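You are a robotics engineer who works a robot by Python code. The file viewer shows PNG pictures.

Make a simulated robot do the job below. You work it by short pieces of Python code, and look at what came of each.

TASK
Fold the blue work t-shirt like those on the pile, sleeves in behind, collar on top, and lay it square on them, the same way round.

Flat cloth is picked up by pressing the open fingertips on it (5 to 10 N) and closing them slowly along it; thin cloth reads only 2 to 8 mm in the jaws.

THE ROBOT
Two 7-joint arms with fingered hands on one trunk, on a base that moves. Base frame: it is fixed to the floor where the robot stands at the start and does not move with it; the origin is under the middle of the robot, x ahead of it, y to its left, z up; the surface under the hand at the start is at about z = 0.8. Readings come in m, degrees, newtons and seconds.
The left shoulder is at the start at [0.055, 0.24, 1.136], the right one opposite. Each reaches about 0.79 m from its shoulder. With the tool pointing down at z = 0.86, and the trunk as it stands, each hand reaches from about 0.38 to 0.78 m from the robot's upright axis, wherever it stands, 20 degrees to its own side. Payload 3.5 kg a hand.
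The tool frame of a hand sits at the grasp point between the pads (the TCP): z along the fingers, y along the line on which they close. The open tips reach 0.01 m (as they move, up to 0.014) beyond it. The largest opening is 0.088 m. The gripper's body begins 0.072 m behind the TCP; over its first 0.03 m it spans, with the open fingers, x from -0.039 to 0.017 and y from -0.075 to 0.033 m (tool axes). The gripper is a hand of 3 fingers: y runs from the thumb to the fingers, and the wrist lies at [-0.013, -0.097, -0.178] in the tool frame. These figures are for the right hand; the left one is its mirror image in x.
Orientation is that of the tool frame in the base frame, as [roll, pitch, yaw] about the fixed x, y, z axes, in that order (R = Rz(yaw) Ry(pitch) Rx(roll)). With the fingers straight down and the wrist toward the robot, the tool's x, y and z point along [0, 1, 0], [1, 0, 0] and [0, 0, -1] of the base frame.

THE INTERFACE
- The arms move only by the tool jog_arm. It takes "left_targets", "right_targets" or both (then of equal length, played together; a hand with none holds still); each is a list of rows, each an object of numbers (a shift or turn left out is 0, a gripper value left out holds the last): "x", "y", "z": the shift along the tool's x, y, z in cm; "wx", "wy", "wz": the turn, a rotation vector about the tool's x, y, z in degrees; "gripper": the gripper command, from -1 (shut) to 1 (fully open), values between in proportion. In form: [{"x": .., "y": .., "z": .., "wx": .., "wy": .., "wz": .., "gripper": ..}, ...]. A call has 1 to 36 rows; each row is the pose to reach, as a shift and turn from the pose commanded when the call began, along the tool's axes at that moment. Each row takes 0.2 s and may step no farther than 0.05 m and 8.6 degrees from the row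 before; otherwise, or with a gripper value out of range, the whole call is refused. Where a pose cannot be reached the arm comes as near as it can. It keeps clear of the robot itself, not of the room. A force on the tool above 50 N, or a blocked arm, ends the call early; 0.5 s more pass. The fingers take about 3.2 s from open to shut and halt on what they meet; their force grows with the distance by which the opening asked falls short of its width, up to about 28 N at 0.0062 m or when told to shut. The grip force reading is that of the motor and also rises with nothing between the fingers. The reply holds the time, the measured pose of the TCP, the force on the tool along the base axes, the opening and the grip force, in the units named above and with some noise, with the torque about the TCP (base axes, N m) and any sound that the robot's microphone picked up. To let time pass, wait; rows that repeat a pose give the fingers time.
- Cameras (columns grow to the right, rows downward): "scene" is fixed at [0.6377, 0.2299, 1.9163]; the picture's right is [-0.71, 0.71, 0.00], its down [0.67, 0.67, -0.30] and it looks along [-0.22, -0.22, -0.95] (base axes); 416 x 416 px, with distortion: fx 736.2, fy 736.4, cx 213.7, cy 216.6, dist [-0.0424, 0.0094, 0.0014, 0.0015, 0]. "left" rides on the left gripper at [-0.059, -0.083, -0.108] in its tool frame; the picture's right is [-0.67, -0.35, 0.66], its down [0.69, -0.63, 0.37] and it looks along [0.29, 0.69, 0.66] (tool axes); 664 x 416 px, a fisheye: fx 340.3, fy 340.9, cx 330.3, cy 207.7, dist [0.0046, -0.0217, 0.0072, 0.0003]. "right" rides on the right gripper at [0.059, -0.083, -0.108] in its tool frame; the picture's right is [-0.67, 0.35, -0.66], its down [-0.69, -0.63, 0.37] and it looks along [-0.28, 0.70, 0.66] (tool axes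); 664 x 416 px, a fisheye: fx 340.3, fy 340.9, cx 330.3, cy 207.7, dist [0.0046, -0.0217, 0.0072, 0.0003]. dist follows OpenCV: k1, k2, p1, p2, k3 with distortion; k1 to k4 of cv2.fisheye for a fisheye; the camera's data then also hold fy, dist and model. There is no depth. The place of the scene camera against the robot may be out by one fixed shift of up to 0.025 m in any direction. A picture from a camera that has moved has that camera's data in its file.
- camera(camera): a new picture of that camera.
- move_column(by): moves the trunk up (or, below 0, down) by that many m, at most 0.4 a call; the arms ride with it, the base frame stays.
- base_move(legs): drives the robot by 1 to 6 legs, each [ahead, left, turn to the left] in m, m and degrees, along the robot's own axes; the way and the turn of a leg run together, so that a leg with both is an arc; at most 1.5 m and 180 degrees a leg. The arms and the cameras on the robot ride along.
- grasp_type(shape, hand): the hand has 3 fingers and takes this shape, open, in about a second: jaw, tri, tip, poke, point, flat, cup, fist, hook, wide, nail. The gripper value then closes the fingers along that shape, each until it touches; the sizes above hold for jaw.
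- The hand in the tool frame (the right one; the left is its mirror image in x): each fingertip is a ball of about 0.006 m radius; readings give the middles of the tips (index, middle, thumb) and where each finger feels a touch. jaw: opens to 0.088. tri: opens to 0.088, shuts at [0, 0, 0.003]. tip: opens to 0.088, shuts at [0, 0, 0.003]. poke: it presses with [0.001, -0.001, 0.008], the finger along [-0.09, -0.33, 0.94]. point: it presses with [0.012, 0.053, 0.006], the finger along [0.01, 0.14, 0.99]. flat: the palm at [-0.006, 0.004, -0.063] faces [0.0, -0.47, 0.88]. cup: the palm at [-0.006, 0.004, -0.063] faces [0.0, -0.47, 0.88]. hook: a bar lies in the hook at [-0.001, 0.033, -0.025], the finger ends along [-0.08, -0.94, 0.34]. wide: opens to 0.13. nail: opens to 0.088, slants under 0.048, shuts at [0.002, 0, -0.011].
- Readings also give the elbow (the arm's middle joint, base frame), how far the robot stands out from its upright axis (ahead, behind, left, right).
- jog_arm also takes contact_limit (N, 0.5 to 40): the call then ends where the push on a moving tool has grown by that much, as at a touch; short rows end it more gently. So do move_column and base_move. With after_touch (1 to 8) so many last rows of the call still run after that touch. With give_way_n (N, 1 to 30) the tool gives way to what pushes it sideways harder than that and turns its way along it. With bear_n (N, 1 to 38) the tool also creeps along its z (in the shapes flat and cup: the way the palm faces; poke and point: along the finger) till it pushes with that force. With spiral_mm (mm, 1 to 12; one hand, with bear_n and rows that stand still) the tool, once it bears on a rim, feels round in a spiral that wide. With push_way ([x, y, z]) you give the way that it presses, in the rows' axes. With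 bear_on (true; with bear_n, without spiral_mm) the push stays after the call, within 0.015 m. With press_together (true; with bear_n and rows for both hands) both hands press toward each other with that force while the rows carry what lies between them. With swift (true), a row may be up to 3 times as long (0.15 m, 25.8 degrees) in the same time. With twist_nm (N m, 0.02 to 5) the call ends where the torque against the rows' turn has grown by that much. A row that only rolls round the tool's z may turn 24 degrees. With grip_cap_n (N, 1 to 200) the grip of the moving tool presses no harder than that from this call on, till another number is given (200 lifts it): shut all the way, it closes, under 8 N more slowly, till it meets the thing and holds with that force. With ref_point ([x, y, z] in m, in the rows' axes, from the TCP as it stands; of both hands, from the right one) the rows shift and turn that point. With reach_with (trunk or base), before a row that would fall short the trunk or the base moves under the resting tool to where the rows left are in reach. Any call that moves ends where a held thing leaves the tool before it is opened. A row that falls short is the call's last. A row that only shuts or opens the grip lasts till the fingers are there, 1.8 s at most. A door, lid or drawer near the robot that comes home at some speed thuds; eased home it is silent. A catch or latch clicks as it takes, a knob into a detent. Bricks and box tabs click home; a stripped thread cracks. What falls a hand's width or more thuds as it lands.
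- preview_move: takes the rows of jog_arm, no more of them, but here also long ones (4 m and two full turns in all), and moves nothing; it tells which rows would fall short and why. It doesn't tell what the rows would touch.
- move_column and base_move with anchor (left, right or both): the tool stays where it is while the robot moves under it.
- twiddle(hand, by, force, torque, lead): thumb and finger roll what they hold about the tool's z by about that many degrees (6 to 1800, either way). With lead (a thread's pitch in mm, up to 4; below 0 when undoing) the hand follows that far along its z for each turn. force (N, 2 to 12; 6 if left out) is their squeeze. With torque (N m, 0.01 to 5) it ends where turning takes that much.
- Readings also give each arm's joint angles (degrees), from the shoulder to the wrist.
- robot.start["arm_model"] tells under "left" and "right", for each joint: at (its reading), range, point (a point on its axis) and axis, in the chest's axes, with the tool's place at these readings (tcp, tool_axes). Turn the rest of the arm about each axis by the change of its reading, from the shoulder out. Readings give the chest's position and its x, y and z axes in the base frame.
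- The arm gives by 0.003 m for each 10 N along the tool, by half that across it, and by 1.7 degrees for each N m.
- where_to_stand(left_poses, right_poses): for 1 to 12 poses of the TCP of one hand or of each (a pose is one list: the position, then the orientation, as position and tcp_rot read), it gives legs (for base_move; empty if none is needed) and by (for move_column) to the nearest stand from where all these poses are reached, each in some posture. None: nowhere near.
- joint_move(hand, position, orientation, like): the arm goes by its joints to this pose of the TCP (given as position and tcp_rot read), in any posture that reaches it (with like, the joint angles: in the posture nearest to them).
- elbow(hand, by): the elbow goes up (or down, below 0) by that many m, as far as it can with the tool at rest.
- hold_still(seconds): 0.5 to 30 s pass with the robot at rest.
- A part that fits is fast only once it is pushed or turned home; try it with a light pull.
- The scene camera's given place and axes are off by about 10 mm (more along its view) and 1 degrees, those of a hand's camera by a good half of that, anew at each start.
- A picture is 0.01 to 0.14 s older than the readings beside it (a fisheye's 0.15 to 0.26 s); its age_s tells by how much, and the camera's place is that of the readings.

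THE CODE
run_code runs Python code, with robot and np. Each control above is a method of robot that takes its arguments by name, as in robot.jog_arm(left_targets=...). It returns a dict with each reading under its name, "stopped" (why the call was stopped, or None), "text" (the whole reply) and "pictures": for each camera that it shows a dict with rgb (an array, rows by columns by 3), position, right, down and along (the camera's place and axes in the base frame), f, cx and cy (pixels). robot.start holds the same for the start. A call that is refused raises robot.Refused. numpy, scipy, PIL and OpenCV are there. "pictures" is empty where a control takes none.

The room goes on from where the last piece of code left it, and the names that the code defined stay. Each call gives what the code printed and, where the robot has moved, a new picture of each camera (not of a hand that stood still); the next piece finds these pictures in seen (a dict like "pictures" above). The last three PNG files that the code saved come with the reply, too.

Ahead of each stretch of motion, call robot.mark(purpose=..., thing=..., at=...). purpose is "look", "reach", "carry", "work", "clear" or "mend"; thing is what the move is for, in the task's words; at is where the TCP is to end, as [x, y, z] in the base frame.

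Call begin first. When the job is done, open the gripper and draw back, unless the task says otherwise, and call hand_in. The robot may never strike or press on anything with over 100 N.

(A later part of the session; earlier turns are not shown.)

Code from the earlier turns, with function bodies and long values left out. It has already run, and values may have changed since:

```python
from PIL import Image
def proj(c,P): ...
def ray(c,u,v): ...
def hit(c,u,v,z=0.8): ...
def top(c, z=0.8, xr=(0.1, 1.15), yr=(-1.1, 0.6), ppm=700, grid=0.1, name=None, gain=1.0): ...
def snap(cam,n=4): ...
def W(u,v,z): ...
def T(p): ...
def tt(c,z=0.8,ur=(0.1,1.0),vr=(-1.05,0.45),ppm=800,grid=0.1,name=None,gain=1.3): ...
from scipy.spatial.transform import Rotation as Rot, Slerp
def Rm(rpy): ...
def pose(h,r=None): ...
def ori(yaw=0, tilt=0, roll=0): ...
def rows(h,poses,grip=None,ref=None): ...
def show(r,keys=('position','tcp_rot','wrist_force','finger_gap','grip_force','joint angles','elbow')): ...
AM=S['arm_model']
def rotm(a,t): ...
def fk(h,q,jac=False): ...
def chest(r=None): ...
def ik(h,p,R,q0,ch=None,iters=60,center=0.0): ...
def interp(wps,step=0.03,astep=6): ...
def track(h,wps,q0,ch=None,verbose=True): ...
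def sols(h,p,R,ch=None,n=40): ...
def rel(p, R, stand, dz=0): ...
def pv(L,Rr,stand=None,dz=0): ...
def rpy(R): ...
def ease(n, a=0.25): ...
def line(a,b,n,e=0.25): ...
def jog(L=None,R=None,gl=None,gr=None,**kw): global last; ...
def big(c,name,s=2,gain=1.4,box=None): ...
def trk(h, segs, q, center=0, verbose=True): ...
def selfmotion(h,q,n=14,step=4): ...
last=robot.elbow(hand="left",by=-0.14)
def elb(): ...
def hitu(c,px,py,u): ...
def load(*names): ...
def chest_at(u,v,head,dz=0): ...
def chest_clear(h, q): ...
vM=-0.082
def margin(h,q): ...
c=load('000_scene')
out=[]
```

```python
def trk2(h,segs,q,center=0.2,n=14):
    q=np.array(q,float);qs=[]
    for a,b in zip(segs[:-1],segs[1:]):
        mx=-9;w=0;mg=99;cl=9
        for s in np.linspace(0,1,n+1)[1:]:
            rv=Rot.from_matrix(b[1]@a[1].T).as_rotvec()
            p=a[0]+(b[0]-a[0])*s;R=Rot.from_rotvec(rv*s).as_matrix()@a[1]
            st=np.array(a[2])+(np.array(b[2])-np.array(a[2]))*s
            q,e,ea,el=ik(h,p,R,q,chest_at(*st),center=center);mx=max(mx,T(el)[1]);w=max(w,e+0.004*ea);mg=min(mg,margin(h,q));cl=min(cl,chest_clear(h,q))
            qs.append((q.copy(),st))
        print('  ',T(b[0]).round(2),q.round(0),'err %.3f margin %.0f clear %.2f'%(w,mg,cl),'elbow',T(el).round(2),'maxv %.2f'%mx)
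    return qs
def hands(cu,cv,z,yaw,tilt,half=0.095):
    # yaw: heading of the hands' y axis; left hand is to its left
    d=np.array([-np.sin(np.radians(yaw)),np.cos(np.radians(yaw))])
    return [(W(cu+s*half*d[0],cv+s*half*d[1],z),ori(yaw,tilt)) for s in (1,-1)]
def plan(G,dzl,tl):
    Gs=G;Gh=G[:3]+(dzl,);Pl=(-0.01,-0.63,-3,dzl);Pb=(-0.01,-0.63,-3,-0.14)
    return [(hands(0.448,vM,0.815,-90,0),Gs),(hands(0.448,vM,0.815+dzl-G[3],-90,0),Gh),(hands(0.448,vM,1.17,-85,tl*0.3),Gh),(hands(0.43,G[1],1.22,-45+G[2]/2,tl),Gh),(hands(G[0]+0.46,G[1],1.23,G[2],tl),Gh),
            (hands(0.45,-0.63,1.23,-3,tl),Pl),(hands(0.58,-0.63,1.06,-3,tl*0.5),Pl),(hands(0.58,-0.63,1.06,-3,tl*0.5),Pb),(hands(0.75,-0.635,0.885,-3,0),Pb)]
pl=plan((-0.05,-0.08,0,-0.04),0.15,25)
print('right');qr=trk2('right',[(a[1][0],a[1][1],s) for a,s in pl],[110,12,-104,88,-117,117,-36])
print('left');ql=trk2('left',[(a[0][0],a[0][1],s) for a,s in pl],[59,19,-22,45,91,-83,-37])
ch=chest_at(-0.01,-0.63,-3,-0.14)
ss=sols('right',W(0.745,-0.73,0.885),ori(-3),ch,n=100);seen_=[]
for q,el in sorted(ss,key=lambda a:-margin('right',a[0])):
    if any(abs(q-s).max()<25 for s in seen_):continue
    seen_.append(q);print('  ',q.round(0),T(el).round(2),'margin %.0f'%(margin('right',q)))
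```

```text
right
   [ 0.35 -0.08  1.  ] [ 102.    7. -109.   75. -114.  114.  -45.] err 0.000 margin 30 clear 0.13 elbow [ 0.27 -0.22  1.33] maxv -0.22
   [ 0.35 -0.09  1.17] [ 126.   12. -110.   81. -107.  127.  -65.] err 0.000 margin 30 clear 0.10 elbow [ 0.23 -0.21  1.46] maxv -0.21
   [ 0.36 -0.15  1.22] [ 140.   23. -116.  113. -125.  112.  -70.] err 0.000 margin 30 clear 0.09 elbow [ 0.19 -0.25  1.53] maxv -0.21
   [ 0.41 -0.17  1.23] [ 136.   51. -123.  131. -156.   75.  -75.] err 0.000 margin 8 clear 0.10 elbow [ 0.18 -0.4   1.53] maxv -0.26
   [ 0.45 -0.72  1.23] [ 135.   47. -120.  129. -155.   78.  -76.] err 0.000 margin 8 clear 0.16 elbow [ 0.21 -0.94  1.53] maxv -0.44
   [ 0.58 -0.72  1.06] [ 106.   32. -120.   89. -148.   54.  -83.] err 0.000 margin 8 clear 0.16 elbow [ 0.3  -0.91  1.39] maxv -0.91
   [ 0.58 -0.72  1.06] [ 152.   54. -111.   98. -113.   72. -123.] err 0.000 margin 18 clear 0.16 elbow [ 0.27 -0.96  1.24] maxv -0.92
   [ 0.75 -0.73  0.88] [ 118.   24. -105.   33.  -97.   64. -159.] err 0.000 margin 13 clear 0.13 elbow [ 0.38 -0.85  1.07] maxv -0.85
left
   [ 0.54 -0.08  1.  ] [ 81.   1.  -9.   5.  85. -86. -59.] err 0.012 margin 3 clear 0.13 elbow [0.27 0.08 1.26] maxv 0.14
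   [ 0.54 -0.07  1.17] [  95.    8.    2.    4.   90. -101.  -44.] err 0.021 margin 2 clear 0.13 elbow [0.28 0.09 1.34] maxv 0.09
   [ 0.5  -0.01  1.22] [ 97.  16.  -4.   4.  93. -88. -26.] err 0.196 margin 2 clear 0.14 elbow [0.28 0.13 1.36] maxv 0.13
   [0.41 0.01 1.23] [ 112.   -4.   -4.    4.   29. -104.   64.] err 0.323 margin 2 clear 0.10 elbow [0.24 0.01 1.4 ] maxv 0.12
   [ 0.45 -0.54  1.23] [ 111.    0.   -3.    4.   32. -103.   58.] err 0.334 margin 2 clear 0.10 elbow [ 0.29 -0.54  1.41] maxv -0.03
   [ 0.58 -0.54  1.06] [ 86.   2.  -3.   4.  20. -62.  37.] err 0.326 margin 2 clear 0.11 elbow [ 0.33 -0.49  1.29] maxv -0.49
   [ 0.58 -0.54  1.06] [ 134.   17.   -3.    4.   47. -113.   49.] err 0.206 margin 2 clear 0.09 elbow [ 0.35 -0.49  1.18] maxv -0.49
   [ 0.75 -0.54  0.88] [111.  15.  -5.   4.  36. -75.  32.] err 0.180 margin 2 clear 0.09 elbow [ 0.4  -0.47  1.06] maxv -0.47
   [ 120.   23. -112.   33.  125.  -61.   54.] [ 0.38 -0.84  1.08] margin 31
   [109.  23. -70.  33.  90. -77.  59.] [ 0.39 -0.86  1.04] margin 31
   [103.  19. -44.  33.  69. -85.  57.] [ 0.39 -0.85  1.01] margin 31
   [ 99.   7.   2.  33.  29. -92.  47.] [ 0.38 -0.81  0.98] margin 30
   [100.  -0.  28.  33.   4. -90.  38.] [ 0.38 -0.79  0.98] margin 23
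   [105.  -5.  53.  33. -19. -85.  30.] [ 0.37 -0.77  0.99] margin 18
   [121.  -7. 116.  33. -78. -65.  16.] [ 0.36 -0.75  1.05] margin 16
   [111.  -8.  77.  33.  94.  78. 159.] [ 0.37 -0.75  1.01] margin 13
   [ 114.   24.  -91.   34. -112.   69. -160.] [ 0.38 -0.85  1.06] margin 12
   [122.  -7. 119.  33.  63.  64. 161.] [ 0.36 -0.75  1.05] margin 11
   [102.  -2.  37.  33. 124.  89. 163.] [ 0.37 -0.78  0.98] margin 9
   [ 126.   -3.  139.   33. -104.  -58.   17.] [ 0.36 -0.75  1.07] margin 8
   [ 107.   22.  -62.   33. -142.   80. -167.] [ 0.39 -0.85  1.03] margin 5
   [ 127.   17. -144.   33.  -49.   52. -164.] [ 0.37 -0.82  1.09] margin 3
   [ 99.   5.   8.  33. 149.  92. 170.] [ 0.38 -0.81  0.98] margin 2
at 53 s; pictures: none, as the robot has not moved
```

```python
def caps(h,q,st):
    cp,cR=chest_at(*st);P_,Rt,J,pts=fk(h,q,True);pts=[cp+cR@p for p in pts];P_=cp+cR@P_;Rt=cR@Rt;sx=1 if h=='right' else -1
    C=[]
    for a,b,r in [(pts[2],pts[3],0.055),(pts[3],pts[5],0.055),(pts[5],pts[6],0.048),(pts[6],P_+Rt@np.array([-0.01*sx,-0.02,-0.08]),0.042),(P_+Rt@np.array([-0.005*sx,0,-0.07]),P_,0.025)]:
        C+=[(a+(b-a)*s,r) for s in np.linspace(0,1,6)]
    C.append((P_+Rt@np.array([0.059*sx,-0.09,-0.115]),0.025))
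    return C
def apart(ql,qr):
    o=[]
    for (a,st),(b,_) in zip(ql,qr):
        A=caps('left',a,st);B=caps('right',b,st)
        o.append(min(np.linalg.norm(p-q)-r-s for p,r in A for q,s in B))
    return np.array(o)
def run(pl,qL,qR):
    s0=pl[0][1]
    qR,e,ea,_=ik('right',*pl[0][0][1],qR,chest_at(*s0));qL,e2,ea2,_=ik('left',*pl[0][0][0],qL,chest_at(*s0))
    print('start',qL.round(0),qR.round(0),round(e2,3),round(e,3))
    print('left');ql=trk2('left',[(a[0][0],a[0][1],s) for a,s in pl],qL)
    print('right');qr=trk2('right',[(a[1][0],a[1][1],s) for a,s in pl],qR)
    print('apart',apart(ql,qr).reshape(-1,14).min(1).round(3))
for dzg,dzl in [(-0.13,-0.13),(-0.04,0.08)]:
    G=(-0.02,-0.12,0,dzg);Gh=G[:3]+(dzl,);Pl=(-0.01,-0.63,-3,dzl);Pb=(-0.01,-0.63,-3,-0.13)
    up=dzl-dzg
    pl=[(hands(0.448,vM,0.815,-90,0),G),(hands(0.448,vM,0.95,-90,0),G),(hands(0.448,vM,0.95+up,-90,0),Gh),(hands(0.448,-0.09,1.12,-75,5),Gh),(hands(0.45,-0.11,1.19,-40,20),Gh),(hands(0.46,-0.12,1.22,0,35),Gh),
        (hands(0.47,-0.63,1.22,-3,35),Pl),(hands(0.58,-0.63,1.06,-3,15),Pl),(hands(0.58,-0.63,1.06,-3,15),Pb),(hands(0.75,-0.635,0.885,-3,0),Pb)]
    print('=====',dzg,dzl);run(pl,[55,25,-22,60,91,-90,-30],[115,12,-104,88,-117,117,-36])
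```

```text
===== -0.13 -0.13
start [  70.   26.  -25.   81.  111. -111.   -5.] [ 126.   12.  -97.   93. -110.  126.  -36.] 0.0 0.0
left
   [ 0.54 -0.08  0.95] [  87.   33.  -27.   77.  128. -119.    7.] err 0.000 margin 36 clear 0.18 elbow [0.38 0.18 0.97] maxv 0.18
   [ 0.54 -0.08  0.95] [  88.   33.  -28.   77.  128. -118.    7.] err 0.000 margin 36 clear 0.19 elbow [0.38 0.18 0.97] maxv 0.18
   [ 0.54 -0.07  1.12] [ 108.   41.  -29.   69.  136. -119.   24.] err 0.000 margin 28 clear 0.18 elbow [0.37 0.18 1.09] maxv 0.19
   [ 0.51 -0.04  1.19] [ 109.   56.  -29.   95.  115. -105.   59.] err 0.000 margin 29 clear 0.18 elbow [0.34 0.25 1.11] maxv 0.25
   [ 0.46 -0.02  1.22] [ 132.   63.  -54.  115.  109. -127.  119.] err 0.000 margin 29 clear 0.20 elbow [0.29 0.25 1.2 ] maxv 0.26
   [ 0.47 -0.54  1.22] [ 131.   68.  -53.  117.  109. -124.  115.] err 0.000 margin 27 clear 0.20 elbow [ 0.31 -0.25  1.19] maxv 0.22
   [ 0.58 -0.54  1.06] [ 109.   61.  -56.  105.   97. -109.  101.] err 0.000 margin 27 clear 0.21 elbow [ 0.36 -0.26  1.11] maxv -0.25
   [ 0.58 -0.54  1.06] [ 110.   61.  -57.  106.   97. -108.  101.] err 0.000 margin 38 clear 0.21 elbow [ 0.36 -0.26  1.11] maxv -0.26
   [ 0.75 -0.54  0.88] [100.  33. -59.  44.  82. -80.  57.] err 0.000 margin 41 clear 0.17 elbow [ 0.41 -0.38  1.02] maxv -0.26
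right
   [ 0.35 -0.08  0.95] [ 144.   19.  -96.   90. -102.  137.  -53.] err 0.000 margin 26 clear 0.09 elbow [ 0.31 -0.26  1.21] maxv -0.25
   [ 0.35 -0.08  0.95] [ 145.   19.  -97.   90. -101.  136.  -53.] err 0.000 margin 25 clear 0.09 elbow [ 0.31 -0.26  1.21] maxv -0.26
   [ 0.36 -0.11  1.12] [ 168.   26. -106.   81. -120.  162. -110.] err 0.003 margin 2 clear 0.09 elbow [ 0.22 -0.28  1.3 ] maxv -0.26
   [ 0.39 -0.18  1.19] [ 168.   45.  -95.   98. -144.  154. -135.] err 0.007 margin 2 clear 0.12 elbow [ 0.21 -0.38  1.31] maxv -0.29
   [ 0.46 -0.22  1.22] [ 148.   68.  -74.  116. -145.  110. -136.] err 0.000 margin 3 clear 0.16 elbow [ 0.24 -0.5   1.24] maxv -0.39
   [ 0.47 -0.72  1.22] [ 150.   64.  -77.  114. -144.  110. -134.] err 0.000 margin 19 clear 0.19 elbow [ 0.24 -1.01  1.25] maxv -0.54
   [ 0.58 -0.72  1.06] [ 129.   56.  -82.  101. -138.   94. -131.] err 0.000 margin 20 clear 0.18 elbow [ 0.31 -0.99  1.18] maxv -0.99
   [ 0.58 -0.72  1.06] [ 131.   56.  -84.  101. -137.   92. -130.] err 0.000 margin 26 clear 0.18 elbow [ 0.31 -0.99  1.18] maxv -0.99
   [ 0.75 -0.73  0.88] [ 111.   23.  -84.   32. -119.   70. -162.] err 0.000 margin 10 clear 0.14 elbow [ 0.38 -0.85  1.05] maxv -0.85
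apart [0.015 0.022 0.02  0.013 0.011 0.022 0.022 0.022 0.022]
===== -0.04 0.08
start [  61.   19.  -25.   68.  100. -102.  -23.] [ 111.    5. -103.   83. -115.  118.  -34.] 0.0 0.0
left
   [ 0.54 -0.08  0.95] [  74.   26.  -26.   73.  116. -113.   -5.] err 0.000 margin 43 clear 0.17 elbow [0.34 0.17 1.01] maxv 0.17
   [ 0.54 -0.08  1.07] [  72.   22.  -26.   61.  114. -111.  -13.] err 0.000 margin 45 clear 0.17 elbow [0.32 0.15 1.15] maxv 0.16
   [ 0.54 -0.07  1.12] [  70.   29.  -24.   75.  111. -105.    3.] err 0.000 margin 45 clear 0.18 elbow [0.31 0.19 1.15] maxv 0.19
   [ 0.51 -0.04  1.19] [ 62.  40. -20. 109.  86. -94.  46.] err 0.000 margin 35 clear 0.19 elbow [0.28 0.25 1.14] maxv 0.25
   [ 0.46 -0.02  1.22] [  67.   37.  -34.  132.   70. -142.  115.] err 0.000 margin 12 clear 0.18 elbow [0.3  0.22 1.15] maxv 0.26
   [ 0.47 -0.54  1.22] [  65.   42.  -32.  134.   70. -137.  112.] err 0.000 margin 10 clear 0.18 elbow [ 0.32 -0.27  1.15] maxv 0.19
   [ 0.58 -0.54  1.06] [  59.   39.  -41.  102.   55. -100.   87.] err 0.000 margin 11 clear 0.19 elbow [ 0.31 -0.28  1.11] maxv -0.27
   [ 0.58 -0.54  1.06] [  94.   47.  -31.  105.   96. -134.  104.] err 0.000 margin 30 clear 0.21 elbow [ 0.39 -0.3   1.03] maxv -0.28
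   [ 0.75 -0.54  0.88] [ 94.  26. -35.  44.  66. -89.  54.] err 0.000 margin 32 clear 0.17 elbow [ 0.41 -0.4   0.99] maxv -0.30
right
   [ 0.35 -0.08  0.95] [ 128.   13.  -98.   89. -106.  128.  -44.] err 0.000 margin 28 clear 0.09 elbow [ 0.32 -0.25  1.24] maxv -0.24
   [ 0.35 -0.08  1.07] [ 124.   11. -102.   82. -104.  125.  -49.] err 0.000 margin 34 clear 0.09 elbow [ 0.29 -0.24  1.36] maxv -0.24
   [ 0.36 -0.11  1.12] [ 133.   17. -105.   93. -106.  124.  -62.] err 0.000 margin 34 clear 0.09 elbow [ 0.27 -0.26  1.42] maxv -0.25
   [ 0.39 -0.18  1.19] [ 147.   32. -111.  117. -122.  110.  -77.] err 0.000 margin 23 clear 0.09 elbow [ 0.22 -0.33  1.49] maxv -0.27
   [ 0.46 -0.22  1.22] [ 144.   55. -122.  133. -161.   82.  -78.] err 0.000 margin 3 clear 0.12 elbow [ 0.2  -0.45  1.48] maxv -0.33
   [ 0.47 -0.72  1.22] [ 143.   51. -119.  131. -160.   84.  -78.] err 0.000 margin 3 clear 0.16 elbow [ 0.21 -0.95  1.48] maxv -0.49
   [ 0.58 -0.72  1.06] [ 117.   39. -117.   98. -146.   60.  -87.] err 0.000 margin 5 clear 0.16 elbow [ 0.3  -0.93  1.36] maxv -0.93
   [ 0.58 -0.72  1.06] [ 150.   54. -110.  101. -119.   72. -118.] err 0.000 margin 20 clear 0.16 elbow [ 0.27 -0.96  1.24] maxv -0.93
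   [ 0.75 -0.73  0.88] [ 116.   22. -103.   32.  -98.   64. -160.] err 0.000 margin 12 clear 0.13 elbow [ 0.38 -0.84  1.07] maxv -0.84
apart [0.005 0.001 0.003 0.013 0.011 0.022 0.022 0.022 0.022]
at 53 s; pictures: none, as the robot has not moved
```

```python
for dz in (-0.08,-0.12):
    G=(-0.03,-0.12,0,dz);Pl=(-0.09,-0.63,-3,dz);Pb=(0.0,-0.63,-3,dz);hf=0.1
    pl=[(hands(0.448,vM,0.815,-90,0,hf),G),(hands(0.45,vM,0.95,-90,0,hf),G),(hands(0.455,-0.09,1.06,-82,5,hf),G),(hands(0.46,-0.11,1.13,-62,15,hf),G),(hands(0.45,-0.12,1.165,-32,28,hf),G),(hands(0.43,-0.12,1.17,0,35,hf),G),
        (hands(0.37,-0.63,1.17,-3,35,hf),Pl),(hands(0.46,-0.63,1.14,-3,30,hf),Pb),(hands(0.6,-0.63,1.02,-3,12,hf),Pb),(hands(0.745,-0.635,0.885,-3,0,hf),Pb)]
    print('=====',dz);run(pl,[55,25,-22,60,91,-90,-30],[115,12,-104,88,-117,117,-36])
```

```text
===== -0.08
start [  67.   22.  -24.   69.  105. -106.  -17.] [ 118.    8. -100.   87. -113.  122.  -35.] 0.0 0.0
left
   [ 0.55 -0.08  0.95] [  82.   28.  -26.   70.  120. -116.   -3.] err 0.000 margin 44 clear 0.17 elbow [0.35 0.16 1.  ] maxv 0.16
   [ 0.55 -0.08  1.06] [  92.   33.  -24.   68.  127. -116.    8.] err 0.000 margin 37 clear 0.18 elbow [0.36 0.17 1.06] maxv 0.17
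   [ 0.55 -0.06  1.13] [  91.   40.  -21.   82.  115. -104.   26.] err 0.000 margin 38 clear 0.18 elbow [0.35 0.21 1.07] maxv 0.21
   [ 0.5  -0.04  1.16] [  88.   53.  -22.  113.   93. -100.   68.] err 0.000 margin 31 clear 0.20 elbow [0.32 0.27 1.08] maxv 0.27
   [ 0.43 -0.02  1.17] [ 115.   63.  -51.  133.  105. -134.  135.] err 0.000 margin 11 clear 0.15 elbow [0.29 0.27 1.2 ] maxv 0.28
   [ 0.38 -0.53  1.17] [ 113.   68.  -49.  135.  103. -129.  129.] err 0.000 margin 9 clear 0.15 elbow [ 0.24 -0.23  1.19] maxv 0.23
   [ 0.47 -0.53  1.14] [ 112.   69.  -52.  136.  104. -125.  130.] err 0.000 margin 8 clear 0.14 elbow [ 0.33 -0.23  1.19] maxv -0.23
   [ 0.61 -0.53  1.02] [  92.   57.  -53.  106.   85. -105.   98.] err 0.000 margin 10 clear 0.15 elbow [ 0.37 -0.26  1.09] maxv -0.23
   [ 0.75 -0.54  0.88] [ 91.  31. -55.  47.  75. -77.  57.] err 0.000 margin 41 clear 0.18 elbow [ 0.41 -0.38  1.04] maxv -0.26
right
   [ 0.35 -0.08  0.95] [ 135.   16.  -97.   89. -104.  131.  -49.] err 0.000 margin 32 clear 0.09 elbow [ 0.31 -0.25  1.22] maxv -0.24
   [ 0.36 -0.1   1.06] [ 154.   20. -106.   86. -103.  140.  -76.] err 0.000 margin 16 clear 0.08 elbow [ 0.25 -0.26  1.3 ] maxv -0.26
   [ 0.37 -0.16  1.13] [ 167.   29. -112.   96. -110.  135.  -96.] err 0.000 margin 3 clear 0.09 elbow [ 0.19 -0.3   1.35] maxv -0.26
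   [ 0.4  -0.2   1.16] [ 168.   47. -108.  118. -129.  121. -103.] err 0.000 margin 2 clear 0.12 elbow [ 0.18 -0.39  1.36] maxv -0.30
   [ 0.43 -0.22  1.17] [ 157.   71. -101.  134. -143.   93. -107.] err 0.000 margin 2 clear 0.15 elbow [ 0.19 -0.51  1.31] maxv -0.40
   [ 0.36 -0.73  1.17] [ 156.   66.  -99.  131. -144.   96. -106.] err 0.000 margin 10 clear 0.15 elbow [ 0.12 -1.01  1.31] maxv -0.55
   [ 0.45 -0.73  1.14] [ 152.   65.  -97.  132. -142.   96. -106.] err 0.000 margin 12 clear 0.14 elbow [ 0.23 -1.01  1.3 ] maxv -1.01
   [ 0.59 -0.73  1.02] [ 129.   53. -100.  102. -133.   76. -115.] err 0.000 margin 13 clear 0.15 elbow [ 0.32 -0.98  1.23] maxv -0.98
   [ 0.74 -0.73  0.88] [ 107.   24.  -95.   37. -110.   61. -153.] err 0.000 margin 19 clear 0.15 elbow [ 0.38 -0.86  1.09] maxv -0.86
apart [0.012 0.017 0.029 0.025 0.024 0.032 0.032 0.032 0.032]
===== -0.12
start [  71.   25.  -24.   75.  110. -110.  -10.] [ 124.   12.  -98.   91. -111.  125.  -36.] 0.0 0.0
left
   [ 0.55 -0.08  0.95] [  87.   30.  -26.   71.  126. -119.    3.] err 0.000 margin 38 clear 0.18 elbow [0.37 0.16 0.98] maxv 0.17
   [ 0.55 -0.08  1.06] [  99.   35.  -25.   66.  131. -119.   12.] err 0.000 margin 33 clear 0.18 elbow [0.37 0.17 1.05] maxv 0.17
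   [ 0.55 -0.06  1.13] [ 100.   42.  -22.   79.  120. -107.   29.] err 0.000 margin 34 clear 0.18 elbow [0.36 0.2  1.06] maxv 0.20
   [ 0.5  -0.04  1.16] [  98.   56.  -25.  109.   99. -101.   69.] err 0.000 margin 35 clear 0.19 elbow [0.33 0.27 1.08] maxv 0.27
   [ 0.43 -0.02  1.17] [ 125.   65.  -53.  128.  110. -131.  131.] err 0.000 margin 16 clear 0.18 elbow [0.28 0.27 1.19] maxv 0.28
   [ 0.38 -0.53  1.17] [ 124.   70.  -51.  130.  109. -127.  126.] err 0.000 margin 14 clear 0.18 elbow [ 0.23 -0.23  1.18] maxv 0.23
   [ 0.47 -0.53  1.14] [ 123.   71.  -54.  132.  110. -124.  127.] err 0.000 margin 12 clear 0.17 elbow [ 0.32 -0.23  1.18] maxv -0.23
   [ 0.61 -0.53  1.02] [ 102.   60.  -55.  105.   92. -106.   99.] err 0.000 margin 14 clear 0.17 elbow [ 0.37 -0.26  1.09] maxv -0.23
   [ 0.75 -0.54  0.88] [ 96.  36. -57.  52.  81. -82.  61.] err 0.000 margin 41 clear 0.18 elbow [ 0.42 -0.36  1.02] maxv -0.26
right
   [ 0.35 -0.08  0.95] [ 143.   18.  -97.   89. -103.  136.  -53.] err 0.000 margin 27 clear 0.08 elbow [ 0.3  -0.26  1.21] maxv -0.25
   [ 0.36 -0.1   1.06] [ 162.   21. -109.   83. -102.  145.  -85.] err 0.000 margin 8 clear 0.09 elbow [ 0.23 -0.26  1.28] maxv -0.26
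   [ 0.37 -0.16  1.13] [ 168.   32. -107.   92. -126.  153. -113.] err 0.000 margin 2 clear 0.10 elbow [ 0.2  -0.31  1.31] maxv -0.26
   [ 0.4  -0.2   1.16] [ 168.   50. -100.  114. -138.  134. -117.] err 0.000 margin 2 clear 0.13 elbow [ 0.19 -0.41  1.31] maxv -0.32
   [ 0.43 -0.22  1.17] [ 154.   72.  -87.  129. -142.  102. -120.] err 0.000 margin 3 clear 0.17 elbow [ 0.21 -0.52  1.25] maxv -0.41
   [ 0.36 -0.73  1.17] [ 154.   67.  -87.  127. -143.  104. -119.] err 0.000 margin 15 clear 0.18 elbow [ 0.14 -1.02  1.26] maxv -0.55
   [ 0.45 -0.73  1.14] [ 151.   67.  -87.  128. -140.  104. -117.] err 0.000 margin 16 clear 0.17 elbow [ 0.24 -1.02  1.26] maxv -1.02
   [ 0.59 -0.73  1.02] [ 129.   55.  -91.  101. -134.   84. -124.] err 0.000 margin 17 clear 0.17 elbow [ 0.32 -0.99  1.19] maxv -0.99
   [ 0.74 -0.73  0.88] [ 111.   29.  -90.   44. -116.   68. -153.] err 0.000 margin 19 clear 0.15 elbow [ 0.39 -0.88  1.07] maxv -0.88
apart [0.016 0.022 0.029 0.025 0.024 0.032 0.032 0.032 0.032]
at 53 s; pictures: none, as the robot has not moved
```

```python
robot.mark(purpose="reach",thing="middle of the blue work t-shirt",at=W(0.548,vM,0.815).tolist())
n=12
pL=(W(0.36,0.01,1.12),ori(-60));pR=(W(0.27,-0.36,1.10),ori(0,8))
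st=(-0.153,-0.173,-0.3,0.14)
trk2('left',[pose('left')+(st,),pL+(st,)],last['left_joint angles'])
L=line(pose('left'),pL,n);R=line(pose('right'),pR,n)
g=np.linspace(0.3,0.55,n)
s=pv(L,R);print(s)
if 'every row' in s:
    jog(L,R,0.55,0.55);elb()
```

```text
[0.36 0.01 1.12] [  46.   32.   -7.   94.  105. -121.   16.] err 0.000 margin 32 clear 0.17 elbow [0.11 0.19 1.13] maxv 0.21
every row is in reach
t 56.0 stopped None
left uvz [0.3582 0.0107 1.1215] {'tcp_rot': [179.9, 0.0, 40.0], 'wrist_force': [-1.0, 0.7, -1.6], 'finger_gap': 0.0668, 'grip_force': 0.1, 'joint angles': [45.5, 33.1, -7.0, 95.2, 106.0, -120.2, 17.2], 'elbow': [0.07, 0.207, 1.131]} Fuv [-0.9  0.9 -1.6]
right uvz [ 0.2693 -0.3585  1.1001] {'tcp_rot': [171.7, 0.3, 99.8], 'wrist_force': [0.7, 0.3, -1.0], 'finger_gap': 0.0661, 'grip_force': 0.0, 'joint angles': [35.8, 45.6, -28.5, 135.9, 72.5, -126.6, 101.7], 'elbow': [0.1521, -0.584, 1.124]} Fuv [ 0.7  0.2 -1. ]
wall 2.0
left joints allow a turn about the tool's z of: [70.0, -110.0]
right joints allow a turn about the tool's z of: [20.0, -320.0]
stops so far: 1
left elbow [0.105 0.192 1.131] out [0.56, 0.25, 0.44, 0.5] mean []
at 56 s; pictures: scene, right, left
```

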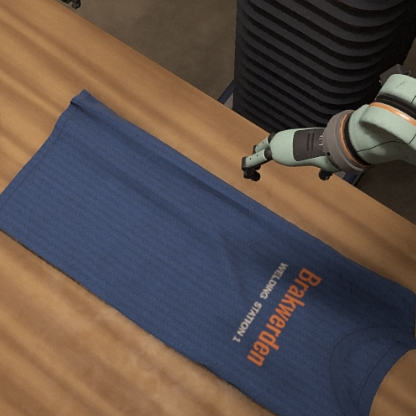

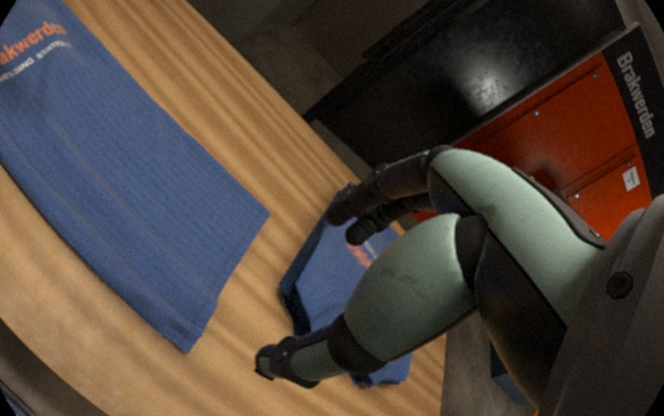

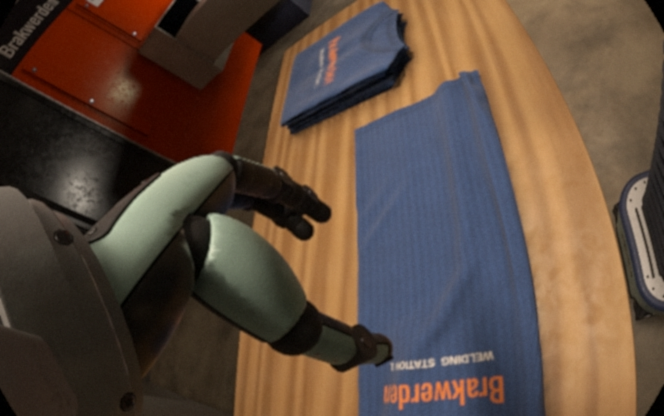

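```python
Q={k:snap(k,6) for k in ['left','right']}
ims=[np.array(tt(Q[k],z=0.852,ur=(0.35,0.85),vr=(-0.88,-0.38),ppm=1300,grid=0.05,gain=1.7)) for k in ['left','right']]
Image.fromarray(np.hstack(ims)).save('a.png')
tt(Q['left'],z=0.8,name='b.png',gain=1.5)
big(Q['left'],'c.png',6,1.8,(260,0,440,150))
```

```text
at 56 s; pictures: a.png, b.png, c.png
```

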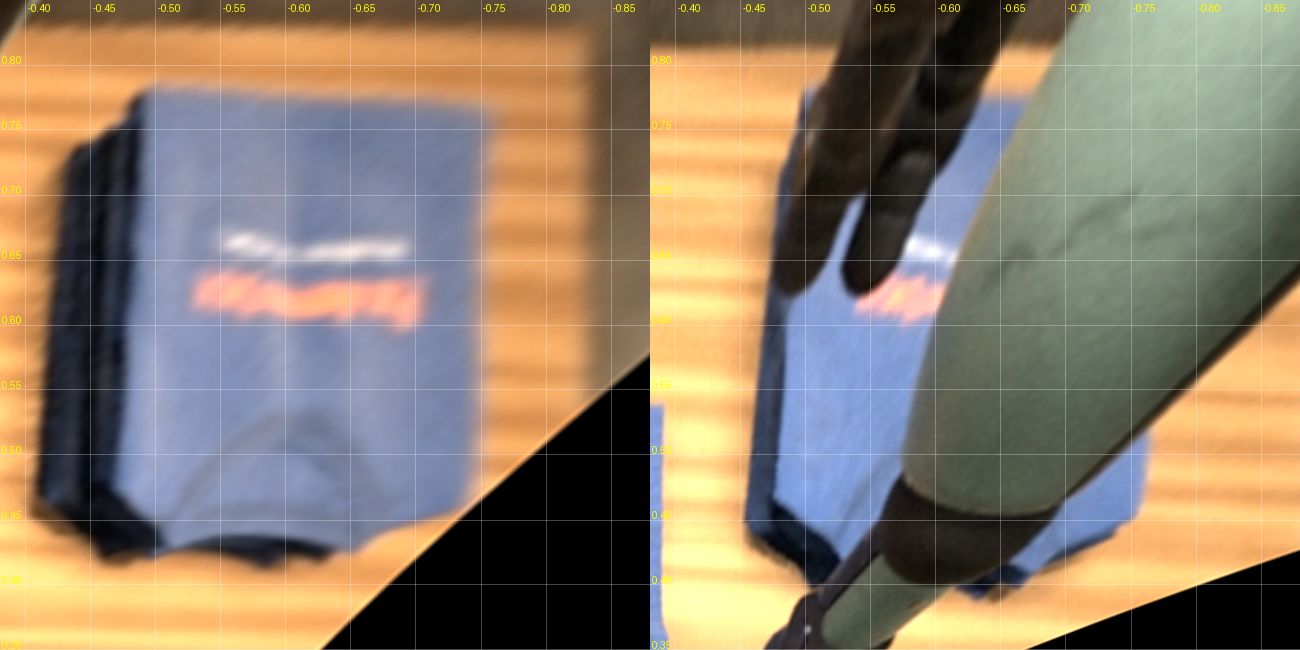

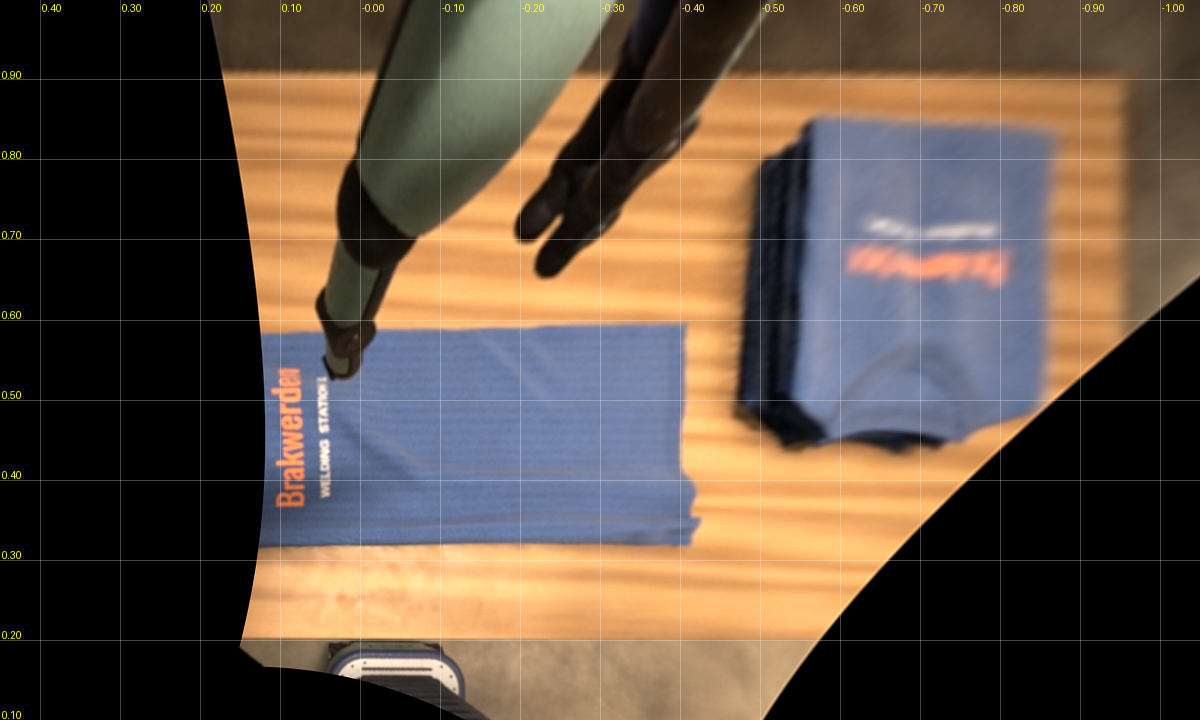

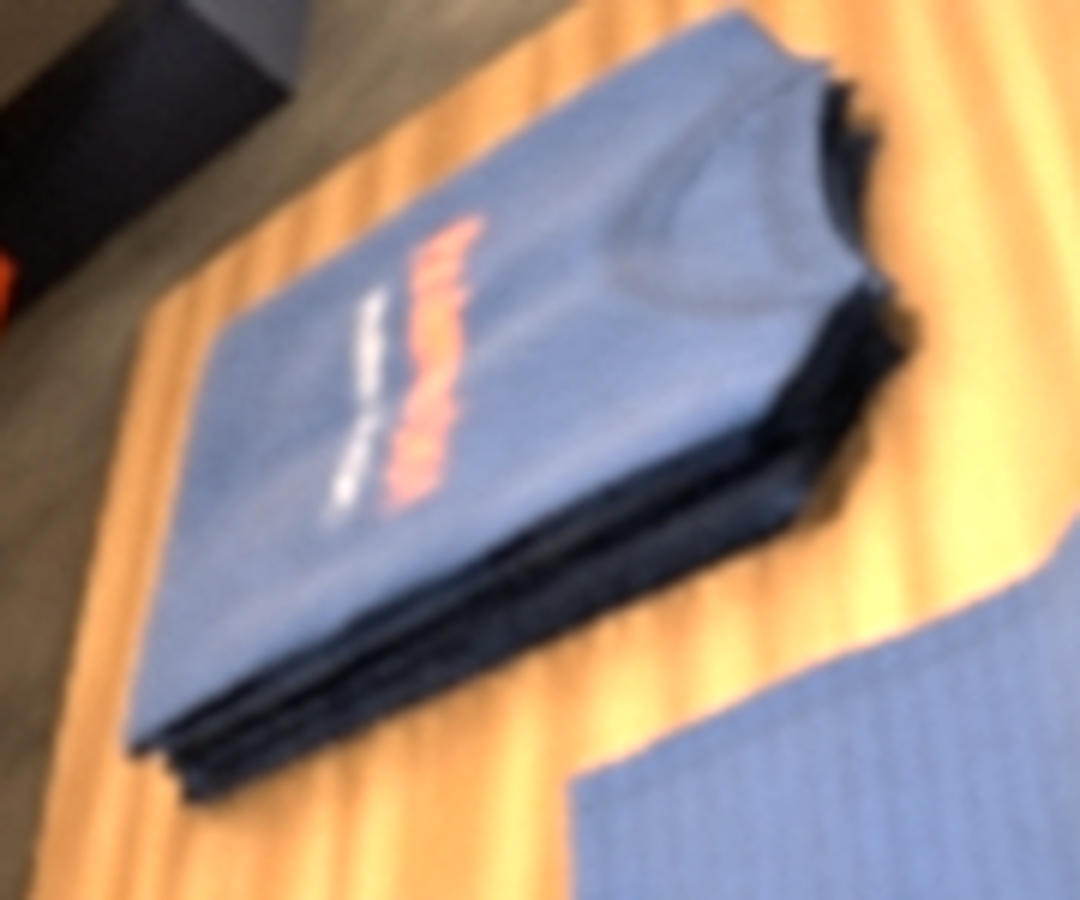

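```python
vM=-0.077
tgt=W(0.235,-0.20,1.12);Rt_=ori(-75)
qB,e,ea,el=ik('right',tgt,Rt_,[115,10,-108,95,-112,118,-55]);print(qB.round(0),e,ea,T(el).round(2))
q0=np.array(last['right_joint angles']);st=(-0.153,-0.173,-0.3,0.14)
for s in np.linspace(0,1,9):
    q=q0+(qB-q0)*s;C=caps('right',q,st)
    print(T(C[-2][0]).round(2),'low %.2f'%min(p[2]-r for p,r in C),'apart',apart([(np.array(last['left_joint angles']),st)],[(q,st)]).round(2))
robot.mark(purpose="reach",thing="middle of the blue work t-shirt",at=W(0.348,vM,0.815).tolist())
try:
    last=robot.joint_move(hand="right",position=tgt.tolist(),orientation=rpy(Rt_),like=qB.tolist())
    show(last);elb();print([l for l in last['text'].split('\n') if 'lean' in l])
except robot.Refused as ex: print('refused',ex)
```

```text
[ 119.   21. -104.   97. -112.  116.  -55.] 7.490636088892076e-05 0.018181883022197916 [ 0.15 -0.36  1.43]
[ 0.27 -0.36  1.1 ] low 1.07 apart [0.32]
[ 0.31 -0.26  1.15] low 1.09 apart [0.23]
[ 0.32 -0.16  1.23] low 1.12 apart [0.13]
[ 0.28 -0.06  1.29] low 1.16 apart [0.08]
[0.19 0.01 1.29] low 1.19 apart [0.05]
[0.12 0.02 1.23] low 1.19 apart [0.07]
[ 0.1  -0.02  1.13] low 1.11 apart [0.1]
[ 0.16 -0.11  1.08] low 1.06 apart [0.09]
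[ 0.23 -0.2   1.12] low 1.09 apart [0.09]
t 60.8 stopped None
left uvz [0.3582 0.012  1.1212] {'tcp_rot': [179.9, 0.0, 40.0], 'wrist_force': [-0.7, 1.1, -1.2], 'finger_gap': 0.0668, 'grip_force': 0.0, 'joint angles': [45.5, 33.0, -6.9, 95.3, 106.0, -120.3, 17.2], 'elbow': [0.07, 0.207, 1.13]} Fuv [-0.5  1.2 -1.2]
right uvz [ 0.2347 -0.2002  1.12  ] {'tcp_rot': [-180.0, 0.1, 25.1], 'wrist_force': [0.7, 1.1, -0.4], 'finger_gap': 0.0661, 'grip_force': 0.0, 'joint angles': [120.0, 21.0, -105.0, 97.5, -110.5, 114.1, -53.9], 'elbow': [0.21, -0.327, 1.44]} Fuv [ 0.9  1.  -0.4]
left elbow [0.105 0.192 1.13 ] out [0.56, 0.25, 0.44, 0.3] mean []
[]
at 61 s; pictures: scene, right
```

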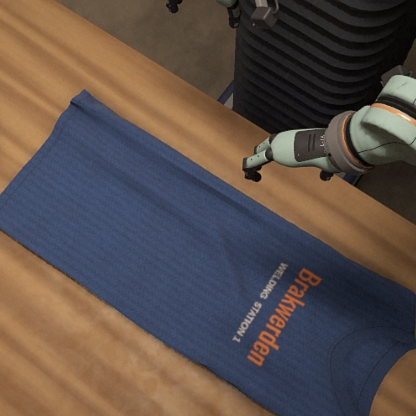

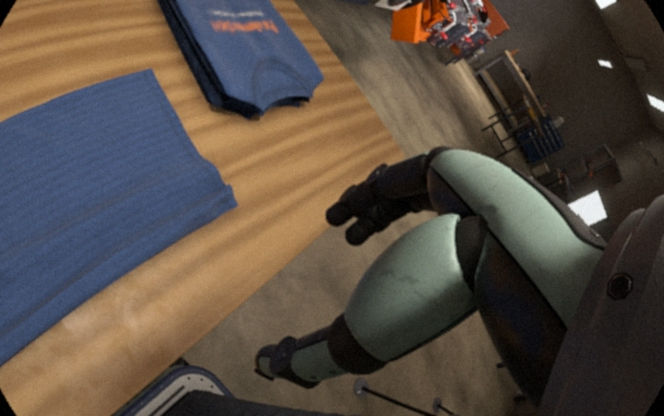

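```python
Q2=snap('right',6)
for px in [(360,388),(437,405),(500,366),(400,402)]:
    print(px,T(hit(Q2,*px,0)).round(2))
tt(Q2,z=0,ur=(-1.0,1.0),vr=(-2.2,0.2),ppm=450,grid=0.2,name='a.png',gain=2)
tt(Q2,z=0.852,ur=(0.35,0.85),vr=(-0.88,-0.38),ppm=1300,grid=0.05,gain=1.7,name='b.png')
tt(Q2,z=0.8,name='c.png',gain=1.5)
```

```text
(360, 388) [-0.69 -0.92  0.  ]
(437, 405) [-1.32 -1.28  0.  ]
(500, 366) [-2.03 -2.21  0.  ]
(400, 402) [-0.99 -1.07  0.  ]
at 61 s; pictures: a.png, b.png, c.png
```

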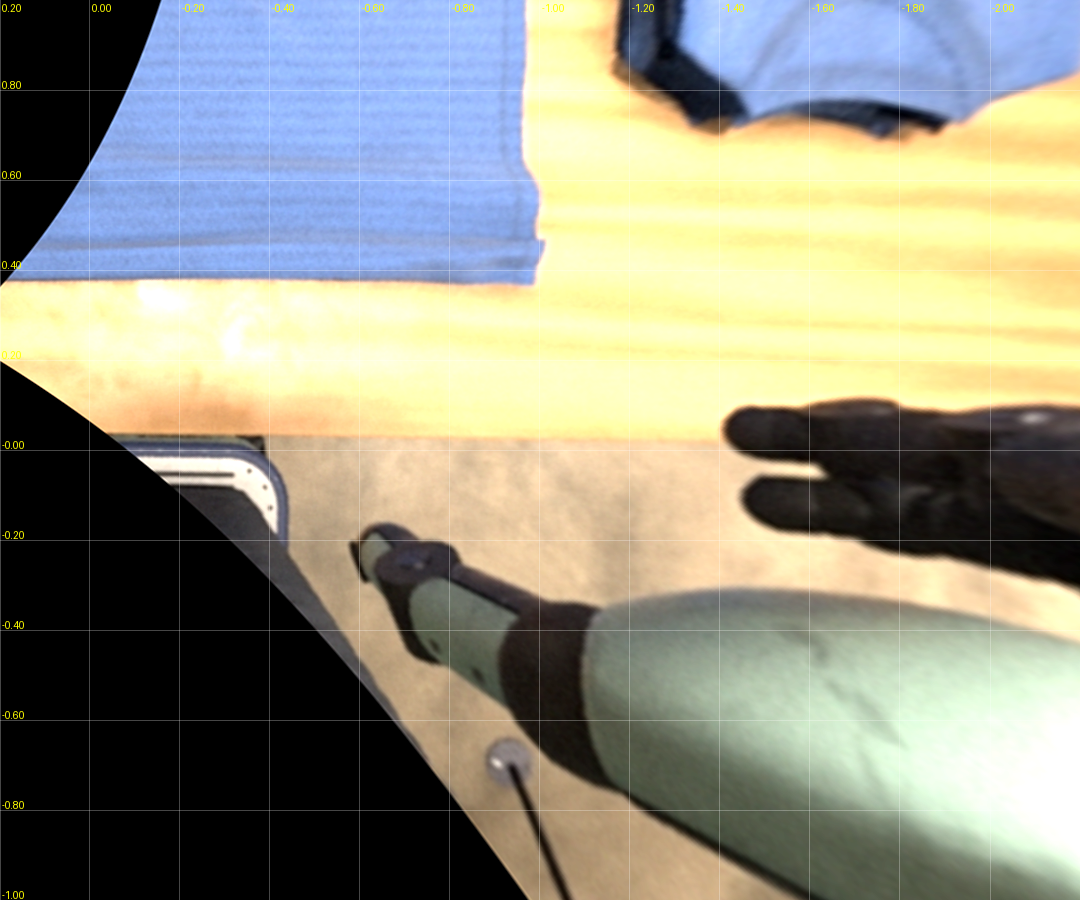

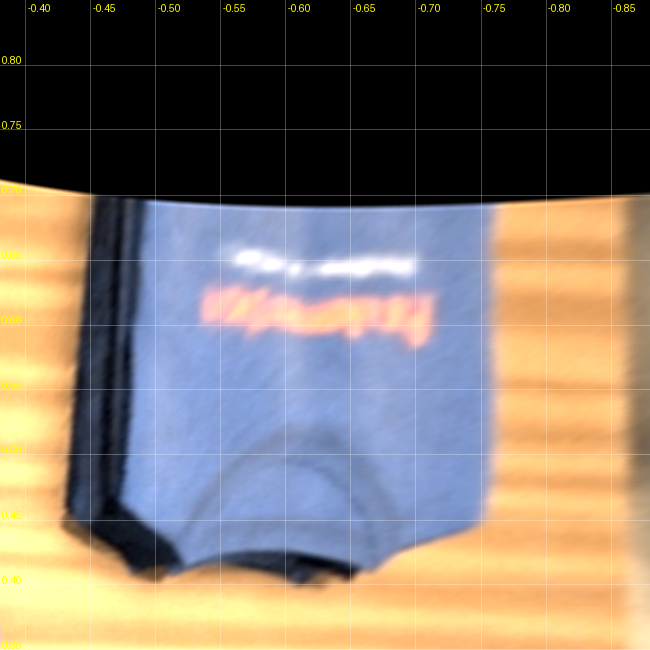

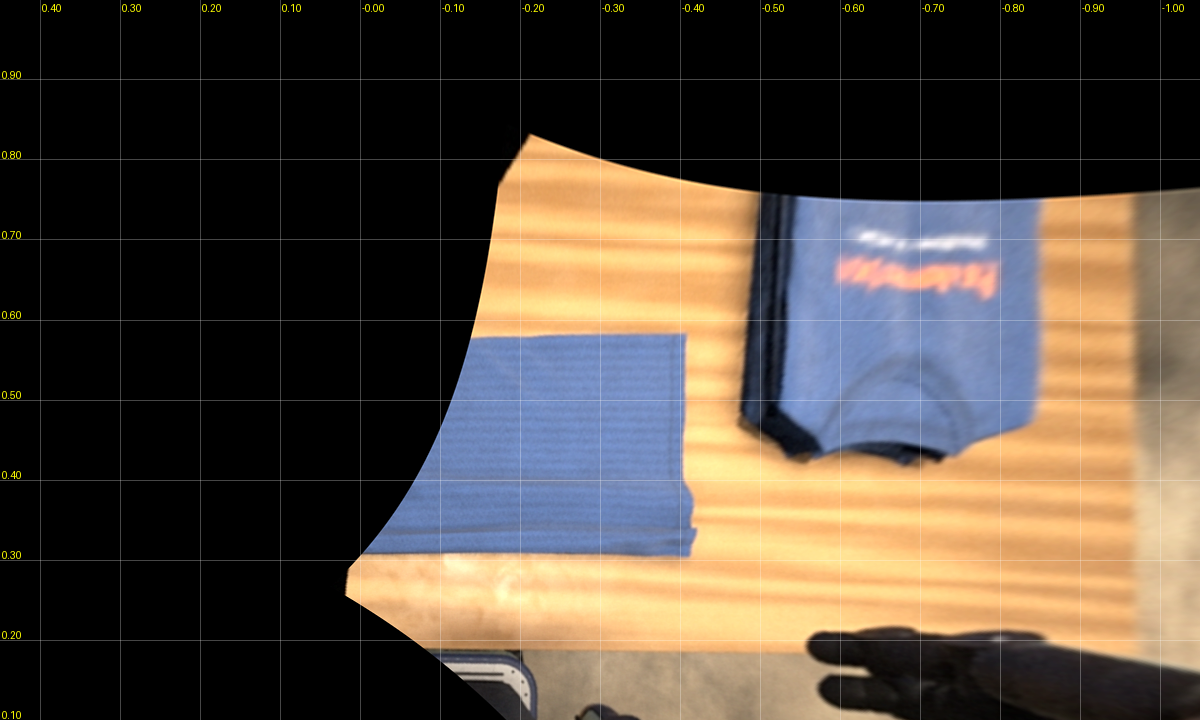

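```python
last=robot.move_column(by=-0.22)
show(last);elb();print(last['chest position'],last['chest axes'],last['trunk travel left (down, up)'],[l for l in last['text'].split('\n') if 'lean' in l])
```

```text
t 64.1 stopped None
left uvz [0.3571 0.0117 0.9034] {'tcp_rot': [179.9, -0.2, 40.0], 'wrist_force': [-0.6, -0.2, -1.1], 'finger_gap': 0.0668, 'grip_force': 0.1, 'joint angles': [60.2, 69.8, -28.6, 115.0, 113.9, -83.8, 17.6], 'elbow': [0.076, 0.321, 0.999]} Fuv [-0.6 -0.1 -1.1]
right uvz [ 0.2329 -0.2001  0.9019] {'tcp_rot': [-179.8, 0.0, 25.1], 'wrist_force': [-0.4, 0.6, -0.2], 'finger_gap': 0.0661, 'grip_force': 0.0, 'joint angles': [141.2, 25.1, -105.1, 111.4, -100.1, 110.0, -41.2], 'elbow': [0.259, -0.312, 1.24]} Fuv [-0.3  0.7 -0.2]
left elbow [0.131 0.303 0.999] out [0.55, 0.25, 0.56, 0.3] mean []
[-0.0695, -0.1887, 1.0534] [[0.9512, 0.1608, -0.2635], [-0.1671, 0.9859, -0.0013], [0.2596, 0.0453, 0.9647]] [-0.138, 0.317] []
at 64 s; pictures: scene, right, left
```

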